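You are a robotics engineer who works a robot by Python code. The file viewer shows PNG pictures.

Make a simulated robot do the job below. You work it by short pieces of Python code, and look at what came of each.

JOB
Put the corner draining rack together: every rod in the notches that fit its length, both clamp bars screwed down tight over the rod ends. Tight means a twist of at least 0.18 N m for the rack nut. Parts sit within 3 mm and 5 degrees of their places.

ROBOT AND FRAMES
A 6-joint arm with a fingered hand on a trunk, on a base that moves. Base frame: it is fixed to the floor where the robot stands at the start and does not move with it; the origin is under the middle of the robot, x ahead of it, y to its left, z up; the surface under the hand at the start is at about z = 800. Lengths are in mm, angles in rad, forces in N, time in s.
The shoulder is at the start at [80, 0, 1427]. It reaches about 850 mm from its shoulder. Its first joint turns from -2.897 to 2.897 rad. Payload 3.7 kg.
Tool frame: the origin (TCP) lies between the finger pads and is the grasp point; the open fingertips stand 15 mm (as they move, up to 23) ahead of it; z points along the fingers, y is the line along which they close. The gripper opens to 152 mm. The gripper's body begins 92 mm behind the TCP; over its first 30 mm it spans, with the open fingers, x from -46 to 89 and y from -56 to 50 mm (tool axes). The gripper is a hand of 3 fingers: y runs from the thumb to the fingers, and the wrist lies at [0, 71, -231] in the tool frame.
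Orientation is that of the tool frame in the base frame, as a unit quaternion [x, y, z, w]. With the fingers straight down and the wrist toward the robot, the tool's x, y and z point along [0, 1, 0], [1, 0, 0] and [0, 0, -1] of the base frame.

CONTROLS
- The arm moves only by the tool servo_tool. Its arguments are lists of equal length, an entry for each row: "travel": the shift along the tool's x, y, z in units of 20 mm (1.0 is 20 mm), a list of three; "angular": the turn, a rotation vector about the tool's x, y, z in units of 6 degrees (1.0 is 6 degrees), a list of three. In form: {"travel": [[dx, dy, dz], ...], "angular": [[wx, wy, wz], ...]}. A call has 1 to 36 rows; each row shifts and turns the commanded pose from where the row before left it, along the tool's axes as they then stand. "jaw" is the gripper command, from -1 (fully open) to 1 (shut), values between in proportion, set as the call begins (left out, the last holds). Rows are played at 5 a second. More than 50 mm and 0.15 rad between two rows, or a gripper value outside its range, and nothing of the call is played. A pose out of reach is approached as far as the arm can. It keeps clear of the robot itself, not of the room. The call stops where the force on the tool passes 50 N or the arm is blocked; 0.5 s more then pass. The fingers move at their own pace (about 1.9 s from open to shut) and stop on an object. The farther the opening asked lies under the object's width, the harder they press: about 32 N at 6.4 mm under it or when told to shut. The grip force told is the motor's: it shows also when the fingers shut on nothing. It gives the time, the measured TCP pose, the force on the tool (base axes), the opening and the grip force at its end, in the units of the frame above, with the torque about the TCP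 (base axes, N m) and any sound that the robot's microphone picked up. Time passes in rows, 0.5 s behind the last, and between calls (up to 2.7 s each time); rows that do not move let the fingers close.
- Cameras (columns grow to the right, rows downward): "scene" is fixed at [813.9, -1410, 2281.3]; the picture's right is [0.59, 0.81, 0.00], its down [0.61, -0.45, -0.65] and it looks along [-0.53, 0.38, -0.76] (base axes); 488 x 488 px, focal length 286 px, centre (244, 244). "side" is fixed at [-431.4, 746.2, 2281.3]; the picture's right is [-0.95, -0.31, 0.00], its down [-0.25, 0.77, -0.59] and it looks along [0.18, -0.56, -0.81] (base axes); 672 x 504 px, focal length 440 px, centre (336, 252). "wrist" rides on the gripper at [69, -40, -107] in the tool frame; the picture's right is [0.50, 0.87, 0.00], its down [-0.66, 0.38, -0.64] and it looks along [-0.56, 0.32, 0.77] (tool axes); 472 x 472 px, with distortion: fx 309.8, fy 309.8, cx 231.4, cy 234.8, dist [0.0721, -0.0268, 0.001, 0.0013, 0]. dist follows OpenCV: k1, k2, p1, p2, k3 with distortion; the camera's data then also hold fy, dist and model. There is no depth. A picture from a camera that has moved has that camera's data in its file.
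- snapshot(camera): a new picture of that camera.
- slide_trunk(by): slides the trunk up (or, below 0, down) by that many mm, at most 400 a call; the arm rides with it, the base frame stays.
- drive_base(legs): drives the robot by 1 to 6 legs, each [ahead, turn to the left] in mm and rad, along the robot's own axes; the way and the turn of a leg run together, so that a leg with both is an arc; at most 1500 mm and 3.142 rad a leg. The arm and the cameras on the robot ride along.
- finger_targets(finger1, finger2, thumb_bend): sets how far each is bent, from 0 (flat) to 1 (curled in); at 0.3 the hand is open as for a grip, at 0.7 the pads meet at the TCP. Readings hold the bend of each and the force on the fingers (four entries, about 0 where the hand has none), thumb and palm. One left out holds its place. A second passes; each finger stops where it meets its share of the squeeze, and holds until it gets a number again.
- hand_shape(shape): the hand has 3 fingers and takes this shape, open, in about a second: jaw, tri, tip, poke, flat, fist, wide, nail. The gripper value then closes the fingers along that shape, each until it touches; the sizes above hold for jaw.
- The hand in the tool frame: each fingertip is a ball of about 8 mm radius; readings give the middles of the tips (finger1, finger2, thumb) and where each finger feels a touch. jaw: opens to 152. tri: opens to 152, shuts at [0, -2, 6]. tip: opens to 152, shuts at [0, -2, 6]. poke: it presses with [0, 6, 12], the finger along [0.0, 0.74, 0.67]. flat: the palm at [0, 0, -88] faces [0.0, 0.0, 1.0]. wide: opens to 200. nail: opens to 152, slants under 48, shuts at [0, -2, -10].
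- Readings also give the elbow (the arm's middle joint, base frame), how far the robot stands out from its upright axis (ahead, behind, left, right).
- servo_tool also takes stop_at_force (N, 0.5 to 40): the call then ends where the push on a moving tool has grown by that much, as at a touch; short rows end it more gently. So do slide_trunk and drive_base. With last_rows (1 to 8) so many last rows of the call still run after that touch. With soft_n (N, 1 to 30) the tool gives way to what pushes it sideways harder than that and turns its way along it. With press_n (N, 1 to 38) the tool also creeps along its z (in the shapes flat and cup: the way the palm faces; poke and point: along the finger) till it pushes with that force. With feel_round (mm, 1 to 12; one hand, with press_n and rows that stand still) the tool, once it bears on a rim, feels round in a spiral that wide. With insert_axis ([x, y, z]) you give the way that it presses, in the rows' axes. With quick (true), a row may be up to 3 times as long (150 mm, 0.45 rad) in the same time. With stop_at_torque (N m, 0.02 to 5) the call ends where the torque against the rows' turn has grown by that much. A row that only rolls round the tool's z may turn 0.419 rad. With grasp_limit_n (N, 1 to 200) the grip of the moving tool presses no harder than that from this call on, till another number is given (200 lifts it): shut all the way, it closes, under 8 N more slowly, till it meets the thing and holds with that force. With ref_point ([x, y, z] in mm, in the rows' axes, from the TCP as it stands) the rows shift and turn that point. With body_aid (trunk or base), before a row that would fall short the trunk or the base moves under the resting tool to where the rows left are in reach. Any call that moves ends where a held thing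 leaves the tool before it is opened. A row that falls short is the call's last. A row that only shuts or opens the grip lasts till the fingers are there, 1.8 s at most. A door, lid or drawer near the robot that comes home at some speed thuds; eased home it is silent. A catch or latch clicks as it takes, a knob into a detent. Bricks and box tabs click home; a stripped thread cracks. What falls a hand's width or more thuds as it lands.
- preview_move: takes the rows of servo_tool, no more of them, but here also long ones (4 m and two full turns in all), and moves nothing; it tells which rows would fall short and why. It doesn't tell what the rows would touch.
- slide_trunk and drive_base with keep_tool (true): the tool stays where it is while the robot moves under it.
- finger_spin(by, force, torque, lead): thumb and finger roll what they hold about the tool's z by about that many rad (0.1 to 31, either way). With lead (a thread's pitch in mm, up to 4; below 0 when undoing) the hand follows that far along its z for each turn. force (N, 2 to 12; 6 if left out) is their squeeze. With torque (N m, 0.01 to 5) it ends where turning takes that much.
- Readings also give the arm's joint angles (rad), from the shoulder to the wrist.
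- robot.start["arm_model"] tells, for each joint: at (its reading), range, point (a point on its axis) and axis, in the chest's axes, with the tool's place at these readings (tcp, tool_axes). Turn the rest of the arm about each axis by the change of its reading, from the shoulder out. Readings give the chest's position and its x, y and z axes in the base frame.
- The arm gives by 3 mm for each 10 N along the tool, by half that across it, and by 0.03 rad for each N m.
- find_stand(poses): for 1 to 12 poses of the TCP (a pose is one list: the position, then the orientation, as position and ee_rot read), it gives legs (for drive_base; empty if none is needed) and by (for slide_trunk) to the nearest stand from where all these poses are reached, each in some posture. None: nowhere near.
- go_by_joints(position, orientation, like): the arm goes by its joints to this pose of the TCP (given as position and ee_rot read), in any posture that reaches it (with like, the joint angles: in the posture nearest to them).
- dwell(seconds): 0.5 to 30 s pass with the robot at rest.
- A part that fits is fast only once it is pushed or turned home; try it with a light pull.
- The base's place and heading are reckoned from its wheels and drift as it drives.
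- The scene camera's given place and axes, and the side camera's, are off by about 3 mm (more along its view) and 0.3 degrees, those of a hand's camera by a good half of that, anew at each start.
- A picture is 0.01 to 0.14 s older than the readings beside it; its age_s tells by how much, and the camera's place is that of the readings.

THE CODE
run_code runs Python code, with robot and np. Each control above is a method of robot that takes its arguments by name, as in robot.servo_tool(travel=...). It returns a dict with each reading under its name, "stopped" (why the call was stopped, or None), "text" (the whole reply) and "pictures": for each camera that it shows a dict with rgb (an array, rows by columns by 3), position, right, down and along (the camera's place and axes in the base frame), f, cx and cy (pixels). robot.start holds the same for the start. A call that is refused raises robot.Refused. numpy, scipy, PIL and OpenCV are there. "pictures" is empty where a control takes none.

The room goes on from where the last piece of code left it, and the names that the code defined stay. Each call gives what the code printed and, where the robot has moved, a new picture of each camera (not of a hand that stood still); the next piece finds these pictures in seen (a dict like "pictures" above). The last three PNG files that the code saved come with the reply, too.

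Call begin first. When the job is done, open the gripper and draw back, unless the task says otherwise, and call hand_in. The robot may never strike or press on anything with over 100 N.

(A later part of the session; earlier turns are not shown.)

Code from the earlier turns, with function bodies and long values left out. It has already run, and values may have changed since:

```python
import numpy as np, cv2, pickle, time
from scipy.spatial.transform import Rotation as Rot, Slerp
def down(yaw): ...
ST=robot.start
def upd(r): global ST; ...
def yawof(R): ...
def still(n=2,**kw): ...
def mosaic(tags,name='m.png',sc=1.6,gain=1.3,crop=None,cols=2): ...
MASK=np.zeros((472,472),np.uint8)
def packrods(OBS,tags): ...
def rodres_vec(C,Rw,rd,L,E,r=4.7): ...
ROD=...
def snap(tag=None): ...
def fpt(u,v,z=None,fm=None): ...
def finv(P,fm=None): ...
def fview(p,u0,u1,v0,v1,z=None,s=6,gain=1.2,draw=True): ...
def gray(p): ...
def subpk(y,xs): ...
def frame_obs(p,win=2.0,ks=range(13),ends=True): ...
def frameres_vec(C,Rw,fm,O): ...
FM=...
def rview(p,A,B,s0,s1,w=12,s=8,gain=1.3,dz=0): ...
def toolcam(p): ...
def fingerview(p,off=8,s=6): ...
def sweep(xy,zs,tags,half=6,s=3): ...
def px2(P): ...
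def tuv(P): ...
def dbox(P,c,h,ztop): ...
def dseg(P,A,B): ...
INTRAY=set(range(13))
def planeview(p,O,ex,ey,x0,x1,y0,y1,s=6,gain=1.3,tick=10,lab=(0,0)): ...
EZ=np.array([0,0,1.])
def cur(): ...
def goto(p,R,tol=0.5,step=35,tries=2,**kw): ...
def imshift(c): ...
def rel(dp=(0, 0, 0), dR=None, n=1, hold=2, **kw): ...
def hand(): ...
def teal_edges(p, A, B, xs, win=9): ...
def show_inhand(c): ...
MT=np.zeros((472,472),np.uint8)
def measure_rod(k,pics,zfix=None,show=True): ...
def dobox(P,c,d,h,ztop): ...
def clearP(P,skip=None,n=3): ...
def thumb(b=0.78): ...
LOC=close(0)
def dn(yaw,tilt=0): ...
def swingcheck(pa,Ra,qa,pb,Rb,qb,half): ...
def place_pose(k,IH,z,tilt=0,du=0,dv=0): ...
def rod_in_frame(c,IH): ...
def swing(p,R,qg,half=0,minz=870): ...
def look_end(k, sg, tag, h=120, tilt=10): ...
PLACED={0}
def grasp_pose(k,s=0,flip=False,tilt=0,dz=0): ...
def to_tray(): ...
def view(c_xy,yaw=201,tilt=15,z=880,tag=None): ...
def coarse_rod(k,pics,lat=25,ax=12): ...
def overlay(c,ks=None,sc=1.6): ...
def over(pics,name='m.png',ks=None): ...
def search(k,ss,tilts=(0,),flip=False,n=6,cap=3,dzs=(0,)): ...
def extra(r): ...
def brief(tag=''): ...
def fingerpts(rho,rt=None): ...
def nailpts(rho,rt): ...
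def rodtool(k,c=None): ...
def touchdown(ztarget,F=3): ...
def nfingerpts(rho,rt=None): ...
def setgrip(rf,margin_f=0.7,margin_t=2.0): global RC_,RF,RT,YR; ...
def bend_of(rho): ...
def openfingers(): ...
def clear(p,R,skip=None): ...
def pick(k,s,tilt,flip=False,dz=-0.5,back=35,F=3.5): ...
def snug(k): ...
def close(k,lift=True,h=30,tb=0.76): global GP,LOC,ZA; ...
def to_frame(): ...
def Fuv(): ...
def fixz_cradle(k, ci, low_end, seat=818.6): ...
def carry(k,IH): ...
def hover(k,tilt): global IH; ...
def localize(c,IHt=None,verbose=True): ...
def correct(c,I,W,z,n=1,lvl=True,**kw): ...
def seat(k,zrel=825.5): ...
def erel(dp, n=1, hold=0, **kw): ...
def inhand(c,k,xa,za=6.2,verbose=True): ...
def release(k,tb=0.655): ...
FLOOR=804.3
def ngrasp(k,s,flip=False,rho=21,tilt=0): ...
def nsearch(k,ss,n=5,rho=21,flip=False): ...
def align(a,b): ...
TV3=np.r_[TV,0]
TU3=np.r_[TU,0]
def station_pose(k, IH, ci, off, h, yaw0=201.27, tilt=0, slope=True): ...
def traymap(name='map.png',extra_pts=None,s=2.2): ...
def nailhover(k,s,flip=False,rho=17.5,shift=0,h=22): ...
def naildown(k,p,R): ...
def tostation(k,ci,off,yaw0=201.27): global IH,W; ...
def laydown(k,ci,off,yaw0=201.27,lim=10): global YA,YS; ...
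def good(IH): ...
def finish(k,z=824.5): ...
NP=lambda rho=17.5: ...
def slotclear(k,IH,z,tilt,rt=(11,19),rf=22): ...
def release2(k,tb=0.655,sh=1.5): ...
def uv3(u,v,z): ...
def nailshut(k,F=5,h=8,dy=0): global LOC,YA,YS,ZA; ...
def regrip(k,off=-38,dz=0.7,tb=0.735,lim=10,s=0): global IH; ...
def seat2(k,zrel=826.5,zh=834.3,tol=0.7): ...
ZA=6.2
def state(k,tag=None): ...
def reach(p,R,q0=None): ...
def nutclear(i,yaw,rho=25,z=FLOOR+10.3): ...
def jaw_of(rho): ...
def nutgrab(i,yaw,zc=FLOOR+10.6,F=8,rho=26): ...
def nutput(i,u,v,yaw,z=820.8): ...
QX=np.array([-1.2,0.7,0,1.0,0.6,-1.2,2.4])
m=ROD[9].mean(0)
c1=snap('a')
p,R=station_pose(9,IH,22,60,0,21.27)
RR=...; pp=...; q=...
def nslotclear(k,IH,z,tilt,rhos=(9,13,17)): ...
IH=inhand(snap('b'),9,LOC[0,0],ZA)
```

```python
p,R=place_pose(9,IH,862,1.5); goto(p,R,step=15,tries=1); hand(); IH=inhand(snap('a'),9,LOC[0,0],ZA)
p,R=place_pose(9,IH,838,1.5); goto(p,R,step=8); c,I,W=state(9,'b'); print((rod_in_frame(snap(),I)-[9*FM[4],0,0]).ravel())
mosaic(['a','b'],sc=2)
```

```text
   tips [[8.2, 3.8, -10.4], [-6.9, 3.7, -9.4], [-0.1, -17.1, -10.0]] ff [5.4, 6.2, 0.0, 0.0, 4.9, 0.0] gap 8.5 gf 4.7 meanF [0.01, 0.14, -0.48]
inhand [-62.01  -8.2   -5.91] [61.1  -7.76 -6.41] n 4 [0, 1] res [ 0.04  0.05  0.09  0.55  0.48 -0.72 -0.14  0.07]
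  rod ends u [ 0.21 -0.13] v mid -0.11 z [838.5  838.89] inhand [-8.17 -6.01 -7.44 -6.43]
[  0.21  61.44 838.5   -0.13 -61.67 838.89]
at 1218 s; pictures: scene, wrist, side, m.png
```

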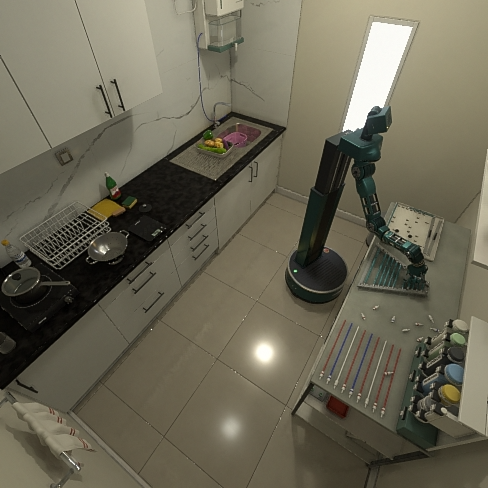

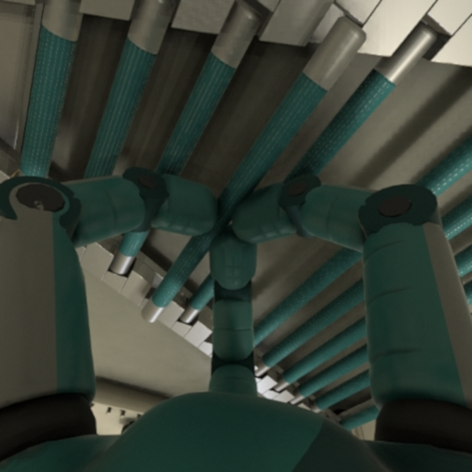

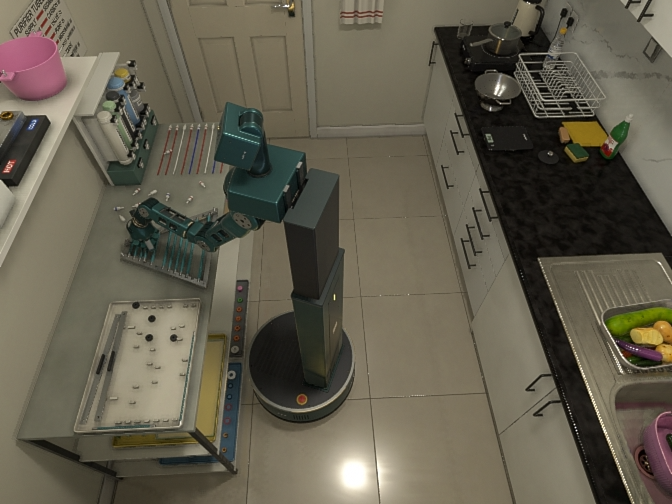

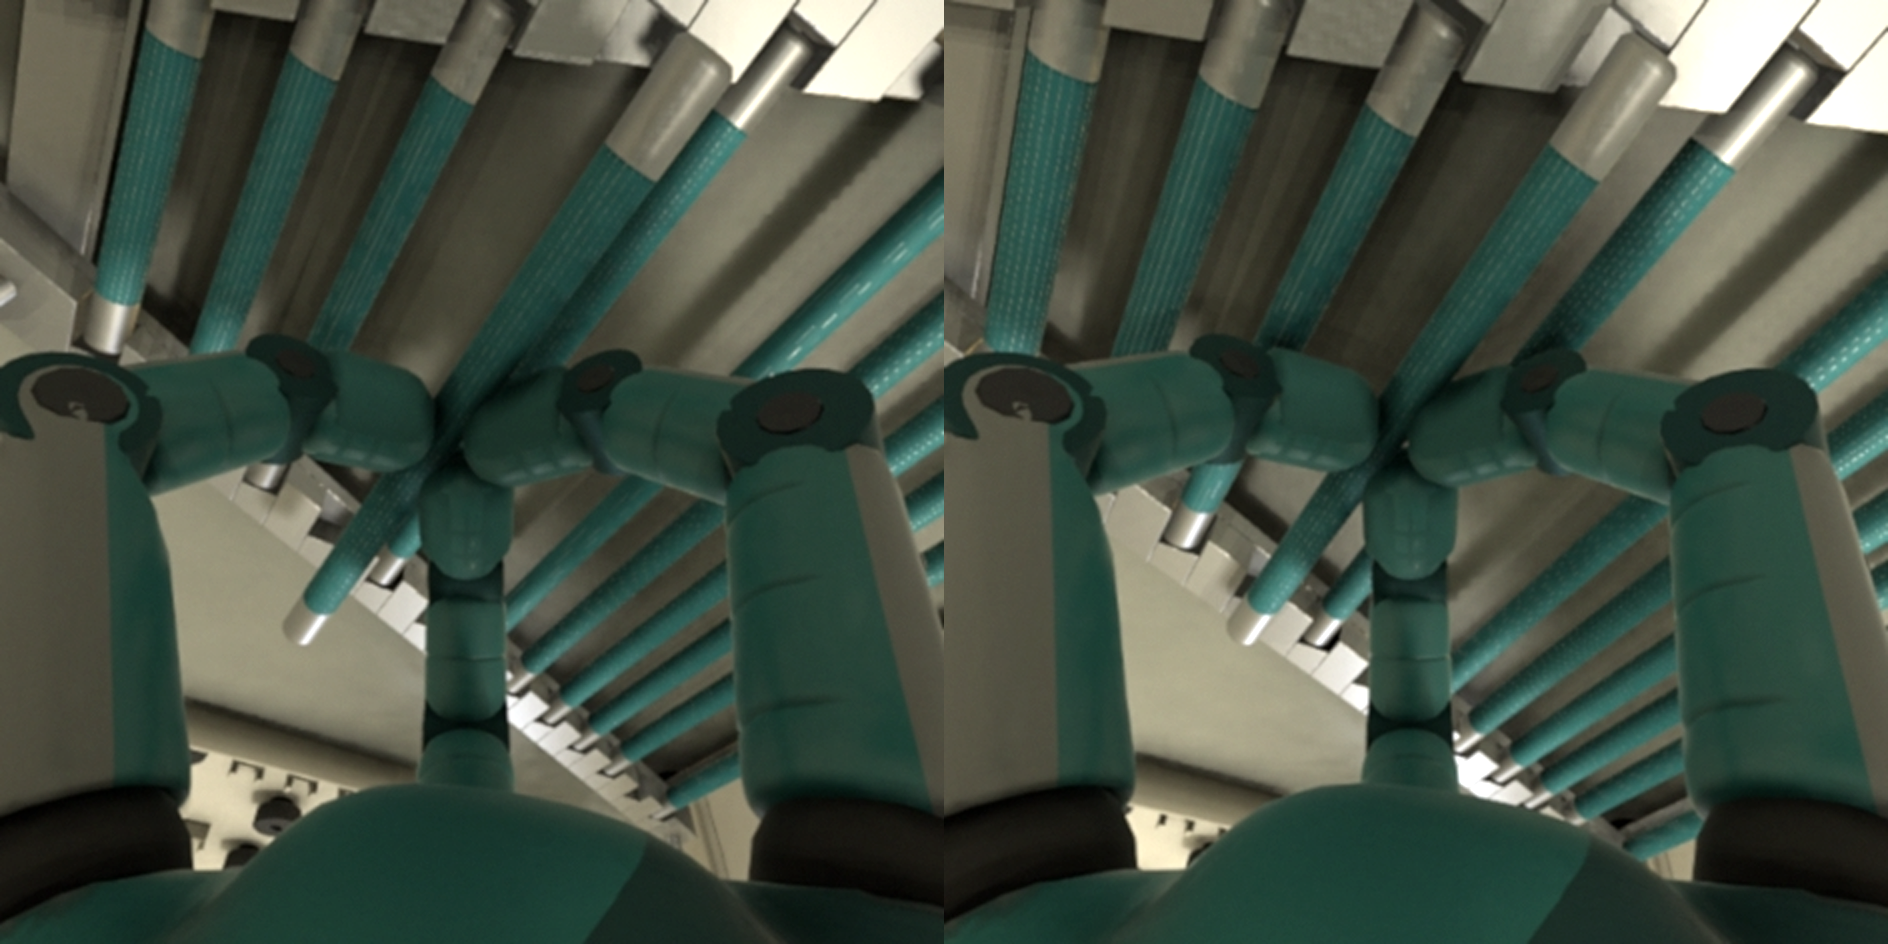

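```python
def nseat(k,zrel=828.8):
    c,I,W=state(k)
    for i in range(7):
        correct(c,I,W*[.6,.6,1],834.3,n=2); c,I,W=state(k,'p0')
        if abs(W[:,1].mean())<0.45 and np.abs(W[:,0]).max()<0.7: break
    correct(c,I,W*[0.4,0.4,1],zrel,n=3,lvl=False,stop_at_force=3); c,I2,W=state(k,'p1'); hand()
    return W[:,2].max()<zrel+1.3 and np.abs(I2-I).max()<1.5
print(nseat(9)); mosaic(['p0','p1'],sc=2)
```

```text
rod ends u [ 0.2  -0.12] v mid -0.12 z [838.47 838.9 ] inhand [-8.15 -5.99 -7.45 -6.44]
  >> touch: [[3.1, 2.5, -5.0], [-2.4, 1.2, -5.0], [0.0, -11.3, -7.5]]
  rod ends u [0.43 0.19] v mid 0.71 z [834.8 834.2] inhand [-8.15 -6.   -7.43 -6.44]
  >> touch: [[2.3, 2.2, -5.1], [-2.2, 1.1, -5.2], [-0.6, -11.3, -7.8]]
  rod ends u [-0.88  0.04] v mid -0.11 z [833.82 834.28] inhand [-8.15 -5.98 -7.41 -6.45]
  >> touch: [[3.1, 2.2, -5.0], [-2.4, 1.0, -4.9], [-0.9, -10.2, -8.1]]
  rod ends u [-0.1  -0.39] v mid -0.45 z [833.76 834.23] inhand [-8.16 -5.99 -7.42 -6.45]
  >> touch: [[3.0, 2.0, -5.5], [-3.6, 1.1, -5.2], [0.2, -10.9, -8.1]]
  rod ends u [0.59 0.3 ] v mid 0.16 z [835.12 834.15] inhand [-8.17 -5.95 -7.41 -6.47]
  >> touch: [[27.6, 16.1, -6.0], -, [0.8, -10.2, -8.0]]
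  rod ends u [-0.39 -0.45] v mid 0.26 z [830.09 829.18] inhand [-8.02 -5.98 -7.48 -6.48]
   tips [[8.2, 3.8, -10.4], [-6.9, 3.7, -9.4], [-0.1, -17.1, -10.0]] ff [2.3, 0.0, 0.0, 0.0, 4.9, 0.0] gap 8.5 gf 5.0 meanF [0.58, -0.11, 1.73]
True
at 1222 s; pictures: scene, wrist, side, m.png
```

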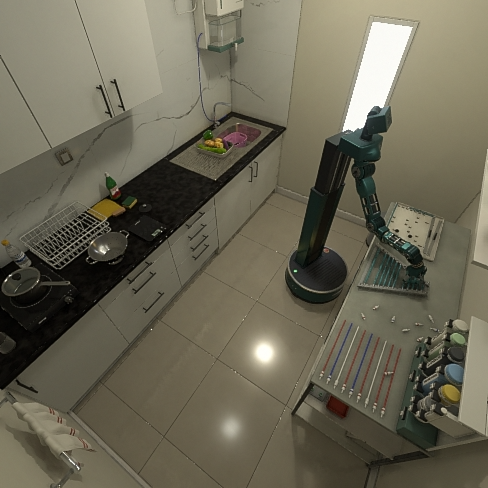

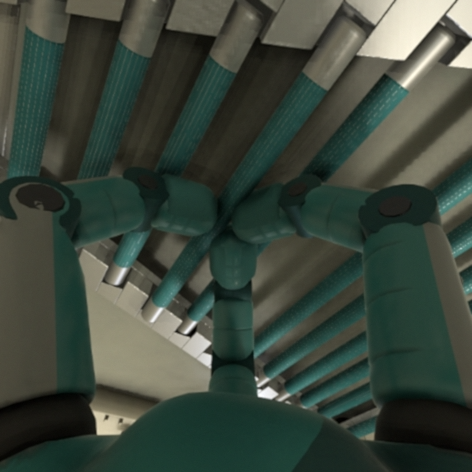

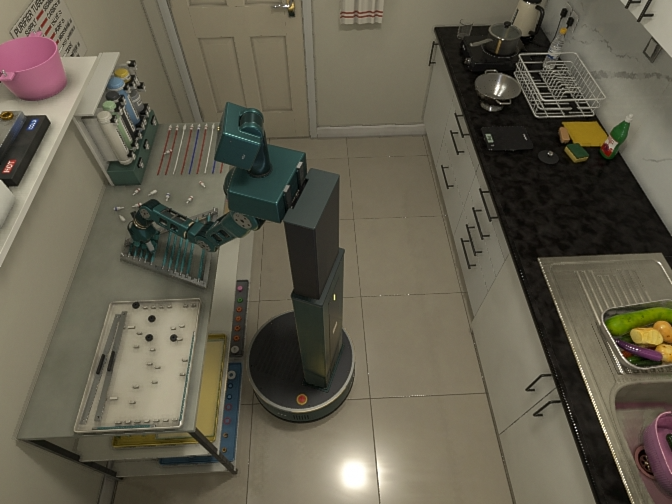

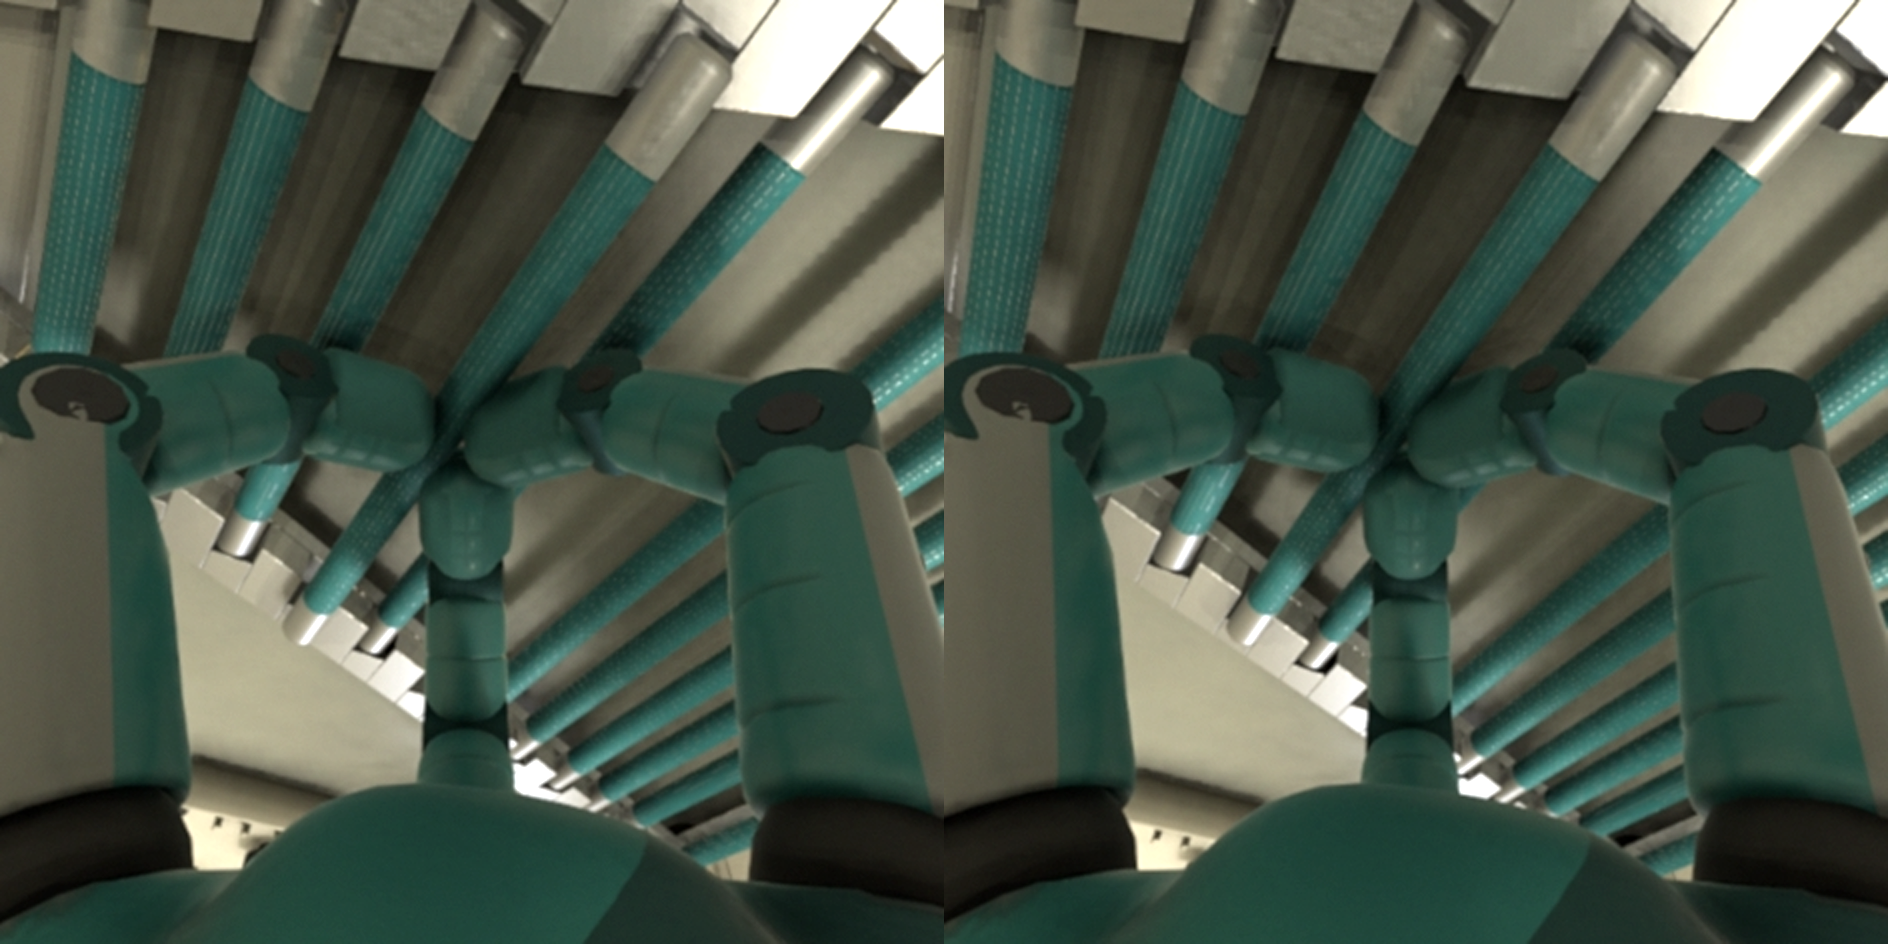

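```python
r=still(4,jaw=0.78); extra(r); hand(); snap('r0'); erel((0,0,12),n=3); erel((0,0,25),n=2,hold=2); snap('r1'); PLACED.add(9); INTRAY.discard(9); mosaic(['r0','r1'],sc=2)
```

```text
>> touch: [[22.4, 16.7, -5.4], [-19.1, 15.2, -3.6], [-0.2, -10.3, -6.3]]
  >> touch: [[22.4, 16.7, -5.4], [-19.1, 15.2, -3.6], [-0.2, -10.3, -6.3]]
   tips [[14.7, 9.2, -10.3], [-14.8, 9.0, -10.7], [-0.1, -17.1, -10.0]] ff [2.7, 0.8, 0.1, 0.0, 0.3, 0.1] gap 17.2 gf 0.2 meanF [0.83, 0.69, 2.01]
at 1226 s; pictures: scene, wrist, side, m.png
```

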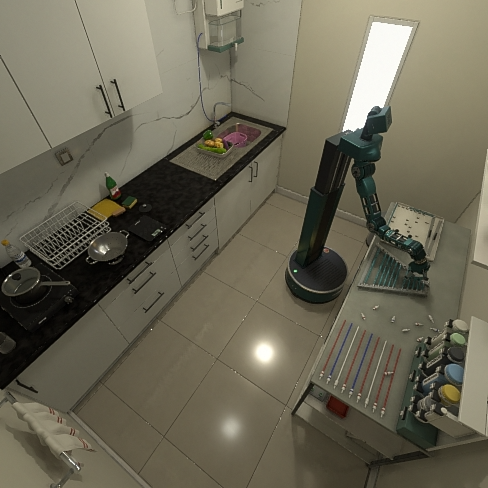

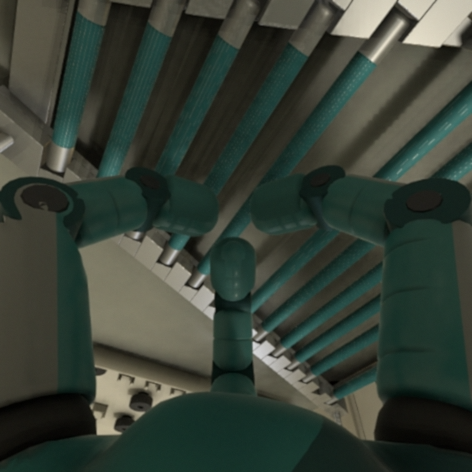

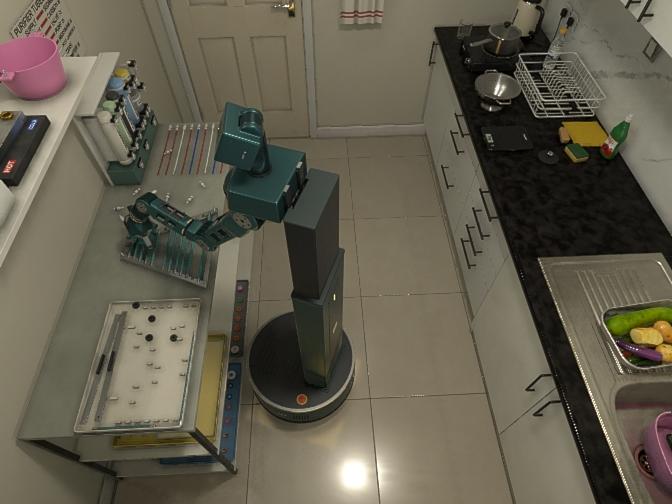

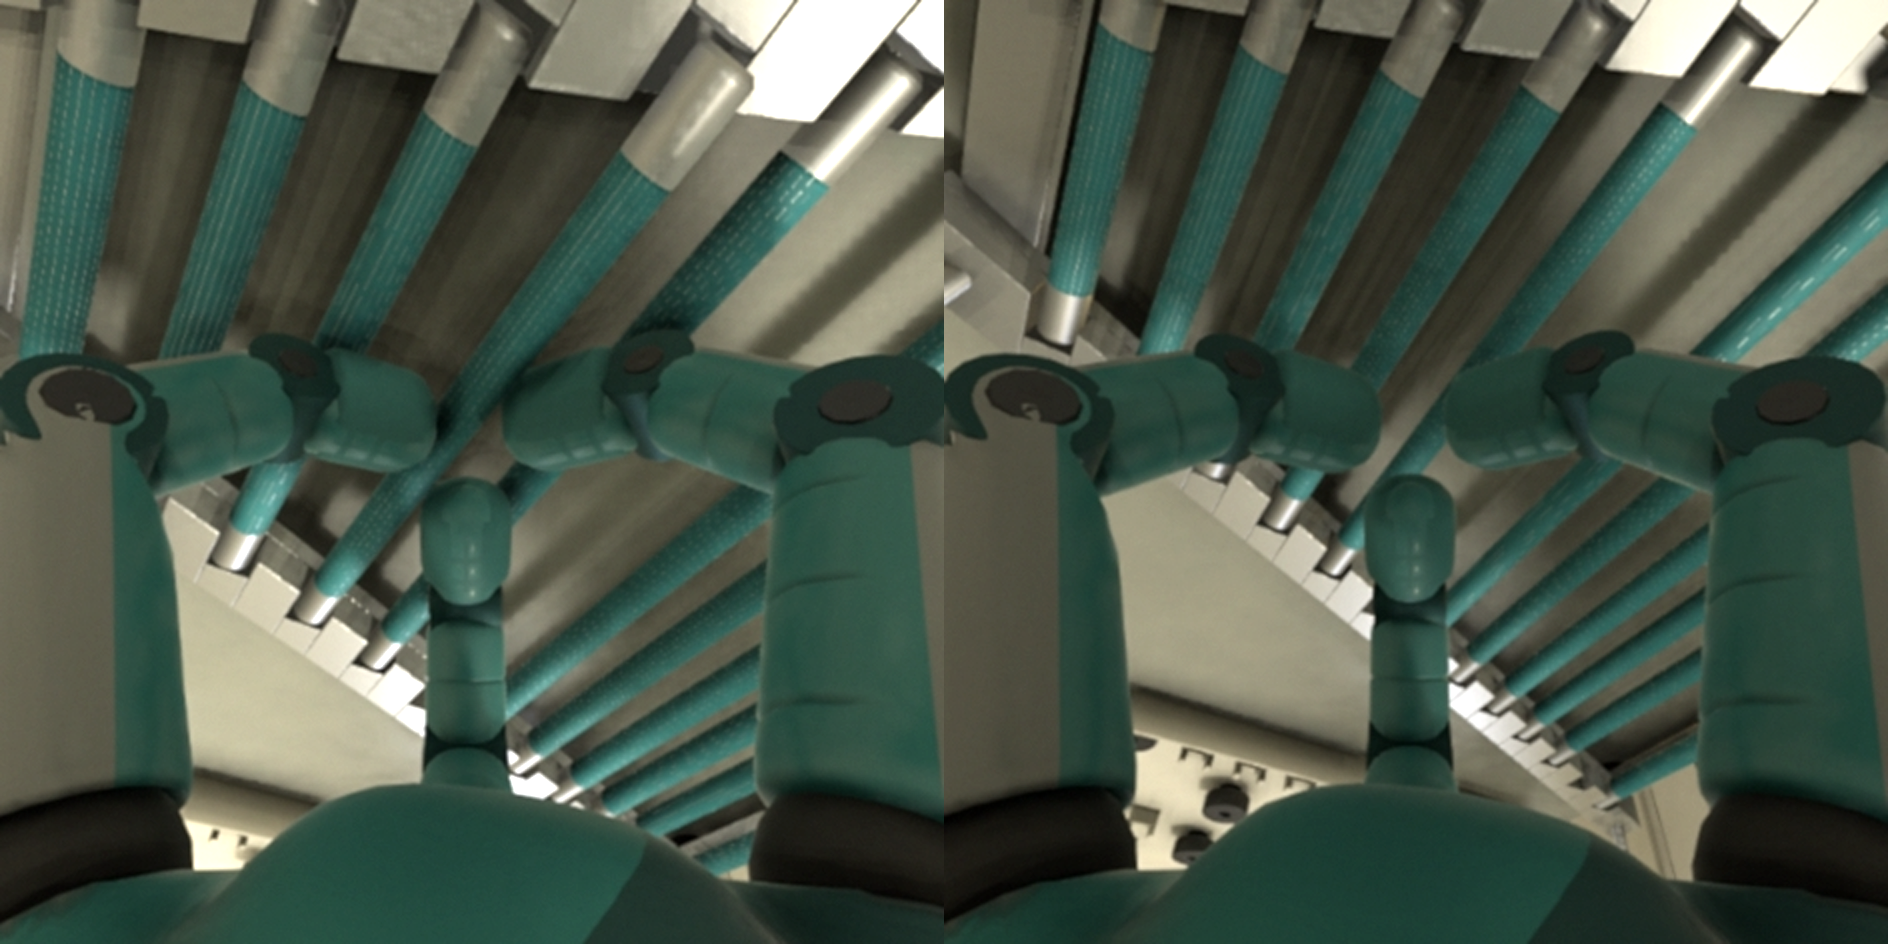

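```python
F2=np.array([-19.05,11,6.]); F1=np.array([19.05,11,6.])
def f2R(push,tau):   # finger 2 pushes along world angle 'push' (deg); hand leaned by tau so that this finger is lowest
    R=down(push-120); ax=np.array([np.cos(np.radians(60)),np.sin(np.radians(60)),0])
    for sg in (1,-1):
        R2=R@Rot.from_rotvec(ax*np.radians(tau)*sg).as_matrix()
        if (R2@np.array([-.866,.5,0]))[2]<0: return R2
q=QX
for u,v,h,push in ((410,447,60,21.3),(414,447,8.5,21.3),(474,447,8.5,21.3),(476,447,38,21.3),(481,402,38,30),(479,402,8.5,30),(479,402,8.5,21.3)):
    R=f2R(push,28); p=uv3(u,v,FLOOR+h)-R@F2; print(u,v,h,reach(p,R,QX),(R@np.array([[73,42,6],[0,-84,6]]).T).T+p)
```

```text
410 447 60 (12.5, array([-1.44,  0.53,  0.  ,  1.36, -0.31, -0.94,  3.  ])) [[299.21 517.99 894.45]
 [246.14 653.59 894.35]]
414 447 8.5 (19.6, array([-1.42,  0.51,  0.  ,  1.21, -0.29, -0.76,  3.  ])) [[302.94 519.44 842.95]
 [249.86 655.04 842.85]]
474 447 8.5 (9.6, array([-1.33,  0.64,  0.  ,  0.96, -0.29, -0.62,  3.  ])) [[358.85 541.2  842.95]
 [305.78 676.81 842.85]]
476 447 38 (4.6, array([-1.34,  0.65,  0.  ,  1.05, -0.3 , -0.72,  3.  ])) [[360.72 541.93 872.45]
 [307.64 677.53 872.35]]
481 402 38 (0.0, array([-1.25,  0.51,  0.  ,  1.3 , -0.01, -0.79,  2.66])) [[387.94 514.35 872.45]
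 [314.97 640.36 872.35]]
479 402 8.5 (0.0, array([-1.25,  0.5 ,  0.  ,  1.21, -0.02, -0.69,  2.66])) [[386.08 513.62 842.95]
 [313.1  639.63 842.85]]
479 402 8.5 (0.0, array([-1.29,  0.52,  0.  ,  1.16, -0.28, -0.7 ,  2.97])) [[379.84 501.08 842.95]
 [326.76 636.68 842.85]]
at 1226 s; pictures: none, as the robot has not moved
```

```python
def f2R(push,tau,roll=0):
    R=down(push-120); ax=np.array([np.cos(np.radians(60)),np.sin(np.radians(60)),0])
    for sg in (1,-1):
        R2=R@Rot.from_rotvec(ax*np.radians(tau)*sg).as_matrix()
        if (R2@np.array([-.866,.5,0]))[2]<0: break
    d=np.array([np.cos(np.radians(push)),np.sin(np.radians(push)),0])
    return Rot.from_rotvec(d*np.radians(roll)).as_matrix()@R2
WP=((410,447,60),(414,447,8.5),(474,447,8.5),(476,447,38),(481,402,38),(479,402,8.5))
for push in (21.3,26,15):
  for roll in (-20,-12,0,12,20):
    for qq in (QX,np.array([-1.4,.6,0,1.1,-.5,-.8,-2.8])):
        R=f2R(push,28,roll); o=[reach(uv3(u,v,FLOOR+h)-R@F2,R,qq) for u,v,h in WP]
        if max(e for e,q in o)<0.5: print(push,roll,'q6',[q[6] for e,q in o],'q5',[q[5] for e,q in o],'others dz',((R@(np.array([[73,42,6],[0,-84,6]])-F2).T).T)[:,2])
```

```text
at 1226 s; pictures: none, as the robot has not moved
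```

```python
for push in (21.3,30):
  for roll in (-20,-10,0,10,20):
    for qq in (QX,np.array([-1.4,.6,0,1.1,-.5,-.8,-2.8])):
        R=f2R(push,28,roll); o=[reach(uv3(u,v,FLOOR+h)-R@F2,R,qq) for u,v,h in WP]
        print(push,roll,[e for e,q in o],o[1][1],o[4][1])
```

```text
21.3 -20 [8.5, 21.1, 21.4, 13.1, 0.0, 2.4] [-1.49  0.74  0.    0.82 -0.46 -0.9   3.  ] [-1.37  0.77  0.    0.84 -0.47 -0.92  2.94]
21.3 -20 [18.7, 1.3, 12.4, 4.2, 17.1, 8.7] [-1.53  0.88  0.    0.5  -0.68 -0.81 -3.  ] [-1.38  1.13  0.    0.03 -0.76 -0.61 -2.95]
21.3 -10 [9.1, 18.9, 12.9, 6.2, 0.0, 0.0] [-1.46  0.62  0.    1.04 -0.38 -0.85  3.  ] [-1.33  0.64  0.    1.09 -0.35 -0.88  2.92]
21.3 -10 [23.9, 8.3, 5.1, 15.1, 35.2, 25.5] [-1.51  0.69  0.    0.86 -0.62 -0.81 -3.  ] [-1.39  0.74  0.    0.81 -0.67 -0.79 -3.  ]
21.3 0 [12.5, 19.6, 9.6, 4.6, 0.0, 0.0] [-1.42  0.51  0.    1.21 -0.29 -0.76  3.  ] [-1.29  0.53  0.    1.26 -0.24 -0.8   2.92]
21.3 0 [19.6, 6.5, 10.9, 19.5, 34.3, 26.0] [-1.47  0.54  0.    1.11 -0.54 -0.74 -3.  ] [-1.36  0.56  0.    1.13 -0.59 -0.73 -3.  ]
21.3 10 [16.4, 20.4, 8.0, 4.7, 0.0, 0.0] [-1.37  0.41  0.    1.32 -0.18 -0.62  3.  ] [-1.24  0.44  0.    1.37 -0.13 -0.67  2.92]
21.3 10 [12.0, 1.5, 9.7, 16.7, 29.5, 22.6] [-1.43  0.43  0.    1.27 -0.45 -0.62 -3.  ] [-1.31  0.44  0.    1.29 -0.48 -0.61 -3.  ]
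21.3 20 [18.7, 19.5, 5.6, 4.0, 0.0, 0.0] [-1.33  0.33  0.    1.36 -0.06 -0.44  3.  ] [-1.19  0.36  0.    1.42  0.02 -0.52  2.9 ]
21.3 20 [4.0, 0.0, 6.7, 12.2, 24.1, 18.7] [-1.39  0.34  0.    1.34 -0.41 -0.46 -2.94] [-1.26  0.36  0.    1.38 -0.37 -0.47 -3.  ]
30 -20 [0.0, 0.0, 2.7, 0.0, 0.0, 0.0] [-1.51  0.74  0.    0.78 -0.49 -0.84  2.98] [-1.35  0.7   0.    0.99 -0.31 -0.92  2.71]
30 -20 [30.2, 14.0, 5.5, 10.2, 31.0, 20.7] [-1.52  1.08  0.    0.03 -0.81 -0.55 -2.9 ] [-1.39  1.11  0.    0.03 -0.79 -0.55 -3.  ]
30 -10 [0.0, 0.0, 0.0, 0.0, 0.0, 0.0] [-1.47  0.6   0.    1.05 -0.36 -0.8   2.94] [-1.3   0.59  0.    1.18 -0.17 -0.87  2.68]
30 -10 [46.6, 30.0, 15.0, 24.6, 48.9, 39.1] [-1.52  0.69  0.    0.8  -0.67 -0.72 -3.  ] [-1.35  1.11  0.    0.03 -0.7  -0.46 -3.  ]
30 0 [0.0, 0.0, 0.0, 0.0, 0.0, 0.0] [-1.42  0.5   0.    1.21 -0.24 -0.71  2.93] [-1.25  0.51  0.    1.3  -0.01 -0.79  2.66]
30 0 [43.4, 29.8, 33.0, 42.4, 57.3, 48.4] [-1.49  0.52  0.    1.09 -0.58 -0.65 -3.  ] [-1.37  0.53  0.    1.11 -0.63 -0.62 -3.  ]
30 10 [0.0, 0.0, 0.0, 0.0, 0.0, 0.0] [-1.37  0.41  0.    1.31 -0.11 -0.58  2.91] [-1.19  0.43  0.    1.38  0.17 -0.68  2.61]
30 10 [36.9, 26.0, 33.6, 41.1, 53.7, 46.4] [-1.44  0.41  0.    1.24 -0.48 -0.52 -3.  ] [-1.32  0.42  0.    1.27 -0.51 -0.5  -3.  ]
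30 20 [0.0, 0.0, 0.0, 0.0, 0.0, 0.0] [-1.32  0.33  0.    1.35  0.07 -0.42  2.84] [-1.13  0.37  0.    1.41  0.41 -0.56  2.5 ]
30 20 [30.1, 22.1, 32.1, 38.0, 49.7, 43.9] [-1.39  0.33  0.    1.31 -0.37 -0.37 -3.  ] [-1.27  0.34  0.    1.35 -0.4  -0.37 -3.  ]
at 1226 s; pictures: none, as the robot has not moved
```

```python
goto([600,-20,900],dn(205,5),tries=1)
upd(robot.hand_shape(shape='tip')); still(1,grasp_limit_n=20)
for i in range(2): upd(robot.finger_targets(finger1=0.3,finger2=0.63,thumb_bend=0.3))
goto(uv3(500,100,900),dn(255,5),tries=1)
RP=f2R(31.5,28,-11)
def f2go(u,v,h,R=None,**kw):
    R=RP if R is None else R; return goto(uv3(u,v,FLOOR+h)-R@F2,R,**kw)
def f2now(c=None):
    p,R=(c or snap())['pose']; P=p+R@F2; return np.r_[tuv(P),P[2]-FLOOR]
f2go(420,400,80,tries=1); f2go(408,447,45,step=15); c=snap('a'); c['mask']=MT; brief(); hand(); print(f2now(c))
measure_rod(7,[c]); over([c])
```

```text
t1238 p [230.8 576.7 864. ] yaw 275.3 tilt 30.1 F [0.4, 0.4, -0.2] T [0.0, -0.01, -0.01] gap 134.7 gf 0.1 q [-1.48  0.59  0.    1.2  -0.31 -0.94  2.85] 
   tips [[72.6, 41.6, 5.9], [-19.1, 10.9, 6.0], [0.2, -87.9, 6.1]] ff [0.0, 0.1, 0.0, 0.1, 0.0, 0.1] gap 134.7 gf 0.1 meanF [-0.42, 0.26, -0.23]
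[407.93 447.05  44.93]
rod 7 moved [ 0.49  0.49  0.    1.75 -2.68  0.  ] uv [444.66 448.68 611.75 448.06] n [(10, [0])] rms 0.07
at 1238 s; pictures: scene, wrist, side, m.png
```

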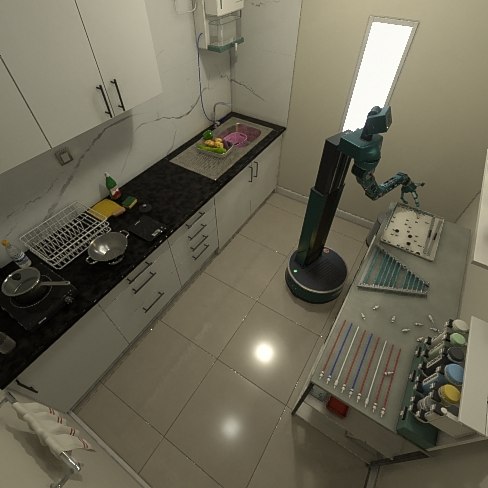

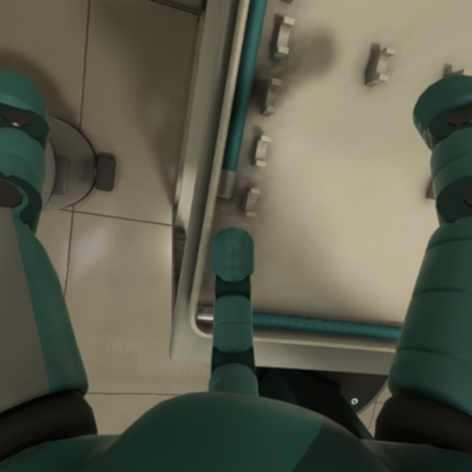

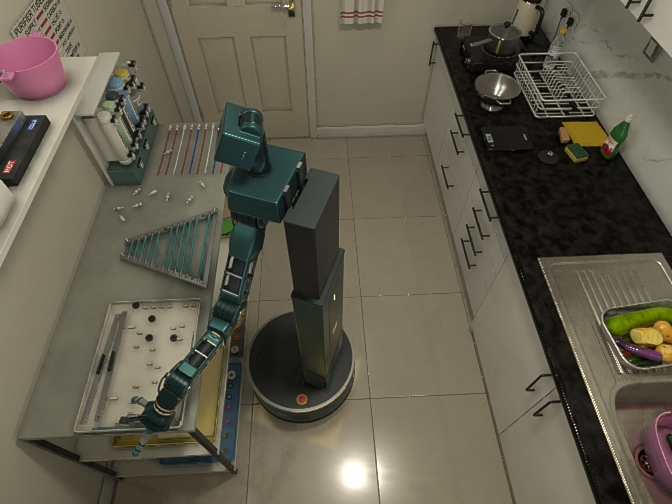

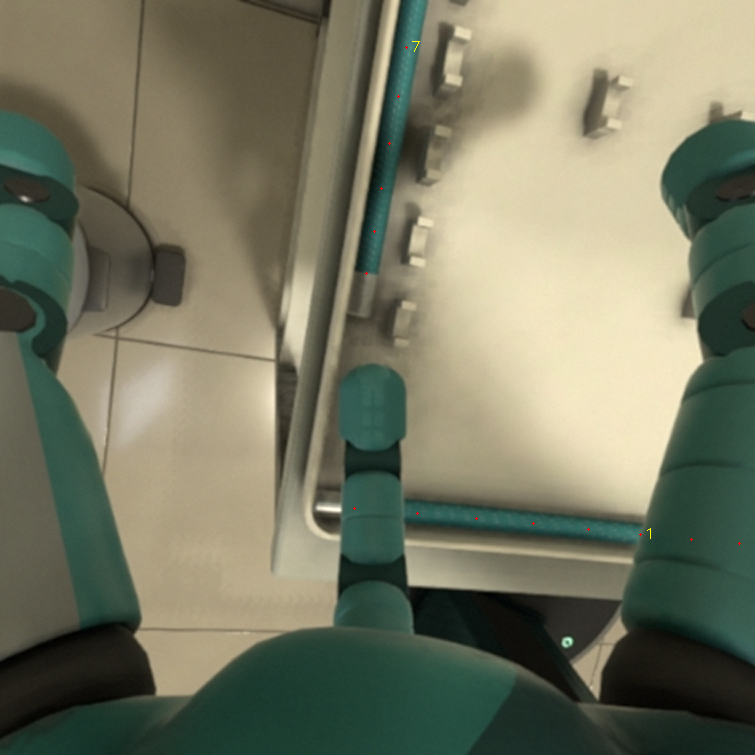

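```python
RP=f2R(31.5,17,-3); print([reach(uv3(u,v,FLOOR+h)-RP@F2,RP)[1][6] for u,v,h in WP],[reach(uv3(u,v,FLOOR+h)-RP@F2,RP)[0] for u,v,h in WP])
def touchpos():
    p,R=cur(); t=[l for l in ST['text'].split('\n') if l.startswith('touch')]
    if t:
        L=eval(t[0][6:].replace(' -,',' None,').replace('[-,','[None,').replace(' -]',' None]'))
        for i,x in enumerate(L):
            if x is not None: P=p+R@np.array(x); print('   touch',i,np.r_[tuv(P),P[2]-FLOOR],'ff',ST['finger forces'])
f2go(414,445,24,step=10); f2go(414,445,12,step=2,tries=1,stop_at_force=2.5); c=snap('a'); print(f2now(c)); touchpos(); print(Fuv() if callable(Fuv) else '')
mosaic(['a'],sc=2,cols=1)
```

```text
[np.float64(2.81), np.float64(2.81), np.float64(2.67), np.float64(2.68), np.float64(2.61), np.float64(2.6)] [0.0, 0.0, 0.0, 0.0, 0.0, 0.0]
[414.69 445.67  11.7 ]
   touch 1 [393.22 435.77  15.3 ] ff [0.0, 0.9, 0.0, 0.0, 0.1, 0.0]
[-0.19  0.4   0.48]
at 1242 s; pictures: scene, wrist, side, m.png
```

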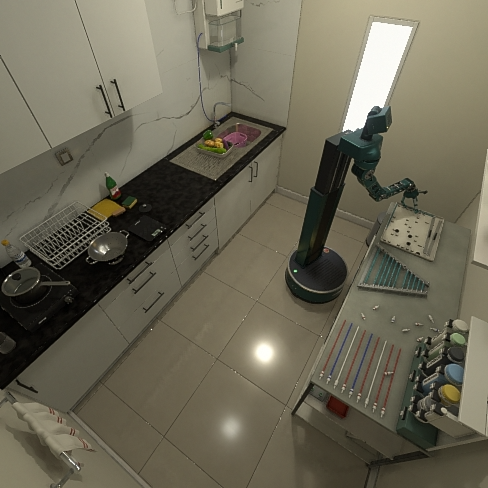

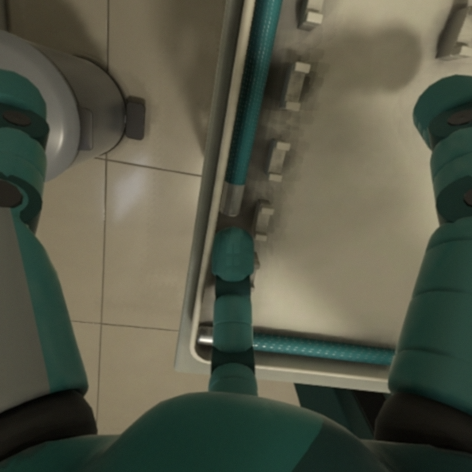

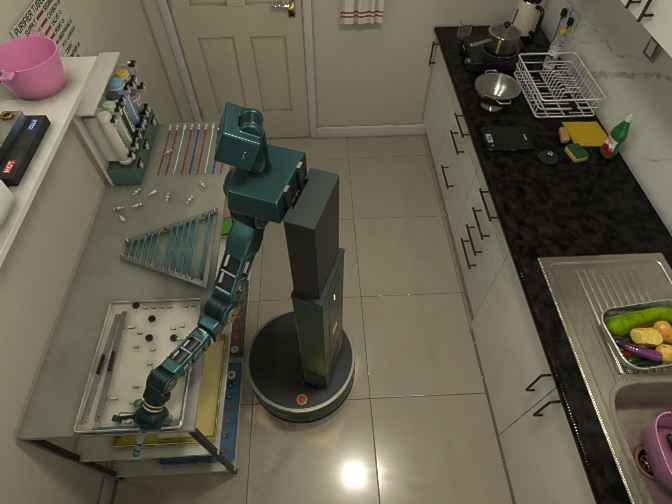

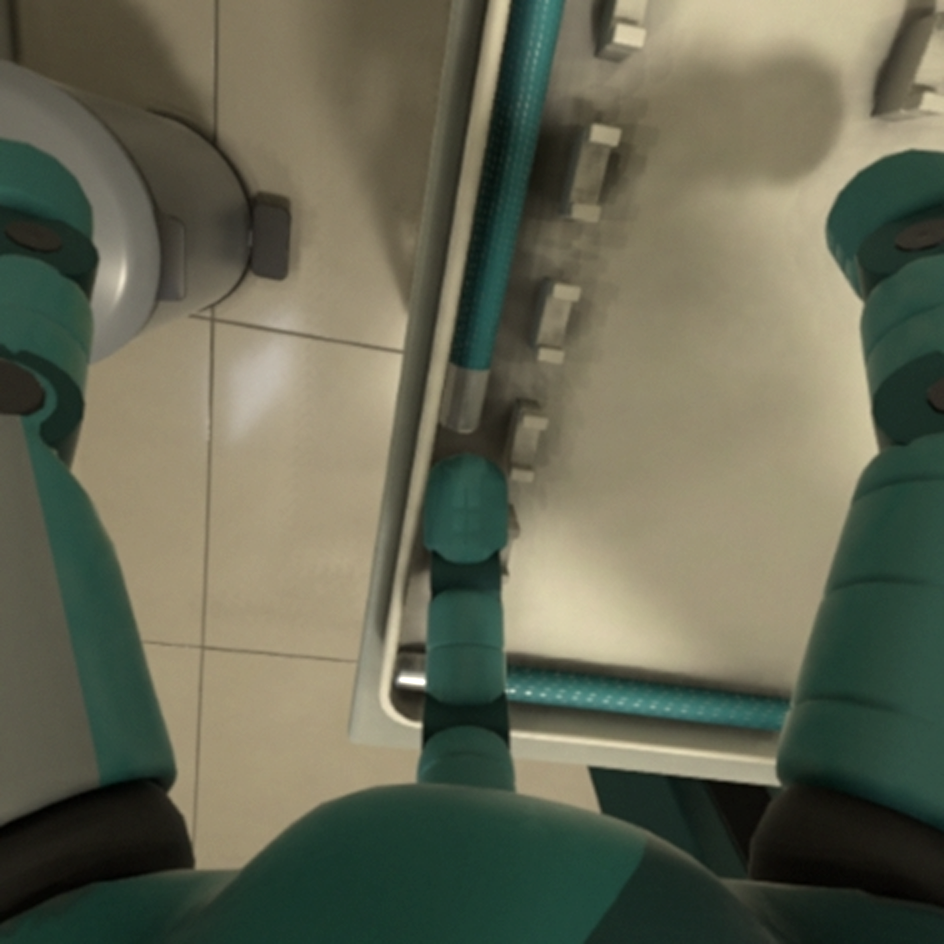

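```python
for push in (21.3,23,25):
    R_=f2R(push,14,-2); print(push,[reach(uv3(u,v,FLOOR+h)-R_@F2,R_)[1][6] for u,v,h in WP],[reach(uv3(u,v,FLOOR+h)-R_@F2,R_)[0] for u,v,h in WP])
RP=f2R(24.5,14,-2)
f2go(414,446,13,step=3); print(f2now()); touchpos(); brief()
for i in range(5):
    rel(TV3*1.0,hold=2); print(f2now(),Fuv()); touchpos()
    if ST['finger forces'][1]>0.6: break
```

```text
21.3 [np.float64(3.0), np.float64(3.0), np.float64(2.96), np.float64(2.94), np.float64(2.85), np.float64(2.86)] [4.4, 7.2, 0.0, 0.0, 0.0, 0.0]
23 [np.float64(3.0), np.float64(3.0), np.float64(2.91), np.float64(2.89), np.float64(2.81), np.float64(2.81)] [0.0, 1.9, 0.0, 0.0, 0.0, 0.0]
25 [np.float64(2.95), np.float64(2.97), np.float64(2.85), np.float64(2.84), np.float64(2.76), np.float64(2.76)] [0.0, 0.0, 0.0, 0.0, 0.0, 0.0]
[413.68 446.6   13.05]
 t1243 p [242.  574.9 828.2] yaw 265.4 tilt 14.0 F [0.3, 0.2, 0.6] T [-0.01, -0.01, 0.03] gap 134.7 gf 0.1 q [-1.36  0.65  0.    1.04 -0.11 -0.88  2.97] 
[412.46 446.99  12.23] [ 0.23 -0.16 -0.3 ]
  >> touch: [-, [-24.7, 5.6, 3.2], -]
[413.97 447.95  13.01] [-0.03 -1.   -0.2 ]
   touch 1 [410.73 455.35  14.95] ff [0.0, 0.9, 0.0, 0.0, 0.0, 0.0]
at 1245 s; pictures: scene, wrist, side
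```

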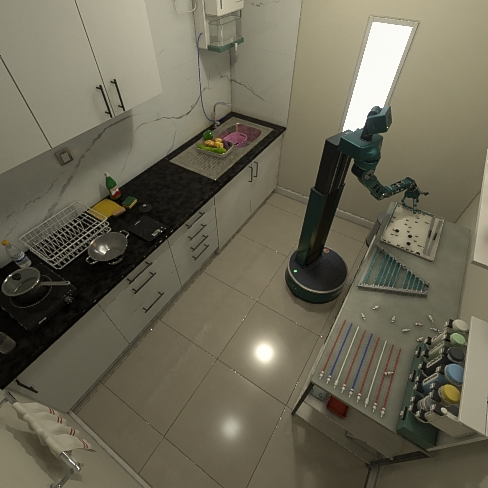

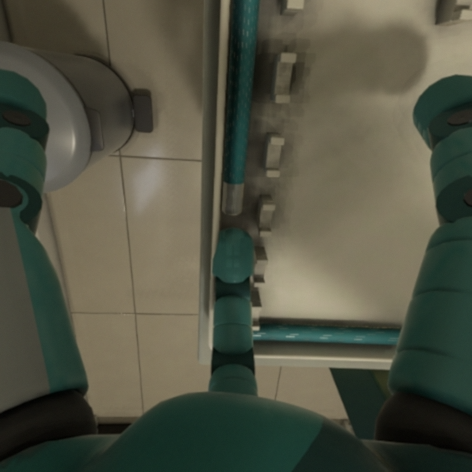

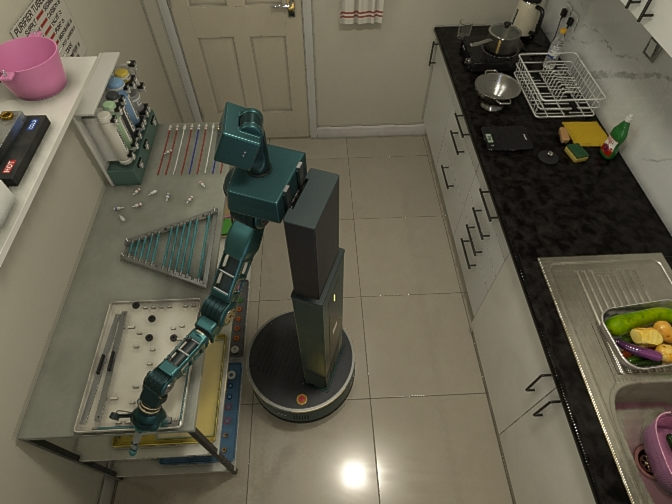

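```python
rel(-TV3*1.2,hold=1); rel((0,0,-5.5),n=5,stop_at_force=2); n0=f2now(); print(n0,Fuv()); touchpos()
for i in range(3):
    if ST['finger forces'][1]>0.5: break
    rel((0,0,-0.8),hold=2); n0=f2now(); print(n0,Fuv()); touchpos()
```

```text
>> touch: [-, [-19.3, 5.5, 15.5], -] | stopped in row 7: the force on the tool changed by as much as was aske
[413.   446.76   9.91] [ 0.45 -0.03  1.44]
   touch 1 [417.45 451.64   1.14] ff [0.1, 2.3, 0.0, 0.0, 0.1, 0.1]
at 1248 s; pictures: scene, wrist, side
```

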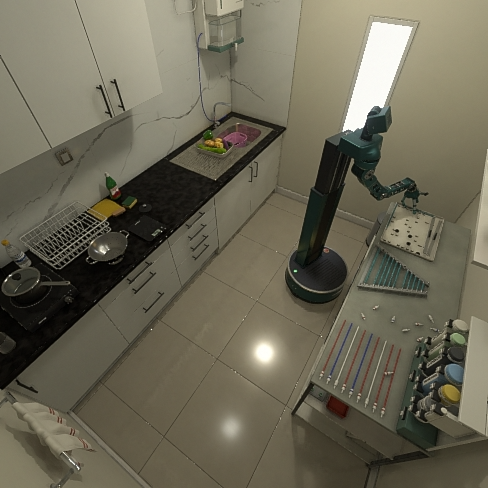

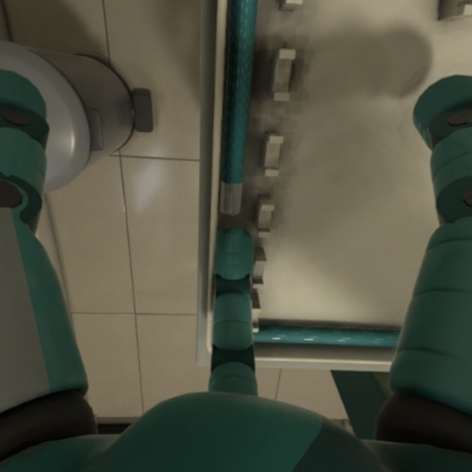

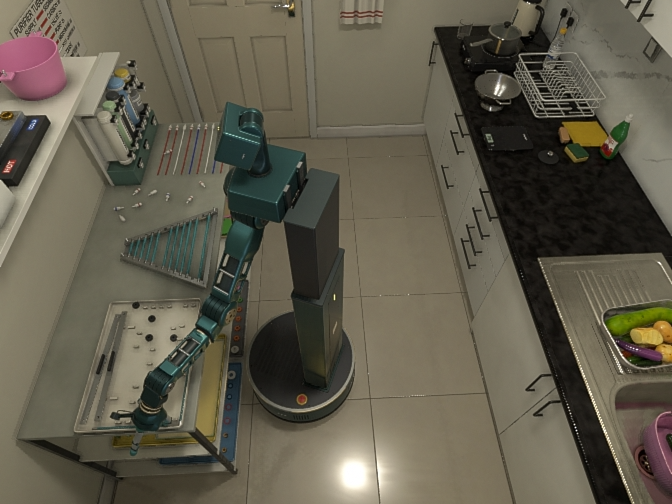

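```python
rel(TU3*20+EZ*0.6,n=8,stop_at_force=3); c=snap('a'); print(f2now(c),Fuv()); touchpos()
rel(TU3*28,n=10,stop_at_force=3); c=snap('b'); print(f2now(c),Fuv()); touchpos()
mosaic(['a','b'],sc=2)
```

```text
[432.5  446.16   8.84] [-0.16 -0.14  0.  ]
  >> stopped in row 9: the force on the tool changed by as much as was aske
[451.48 447.     8.7 ] [-0.16 -0.14  0.  ]
at 1253 s; pictures: scene, wrist, side, m.png
```

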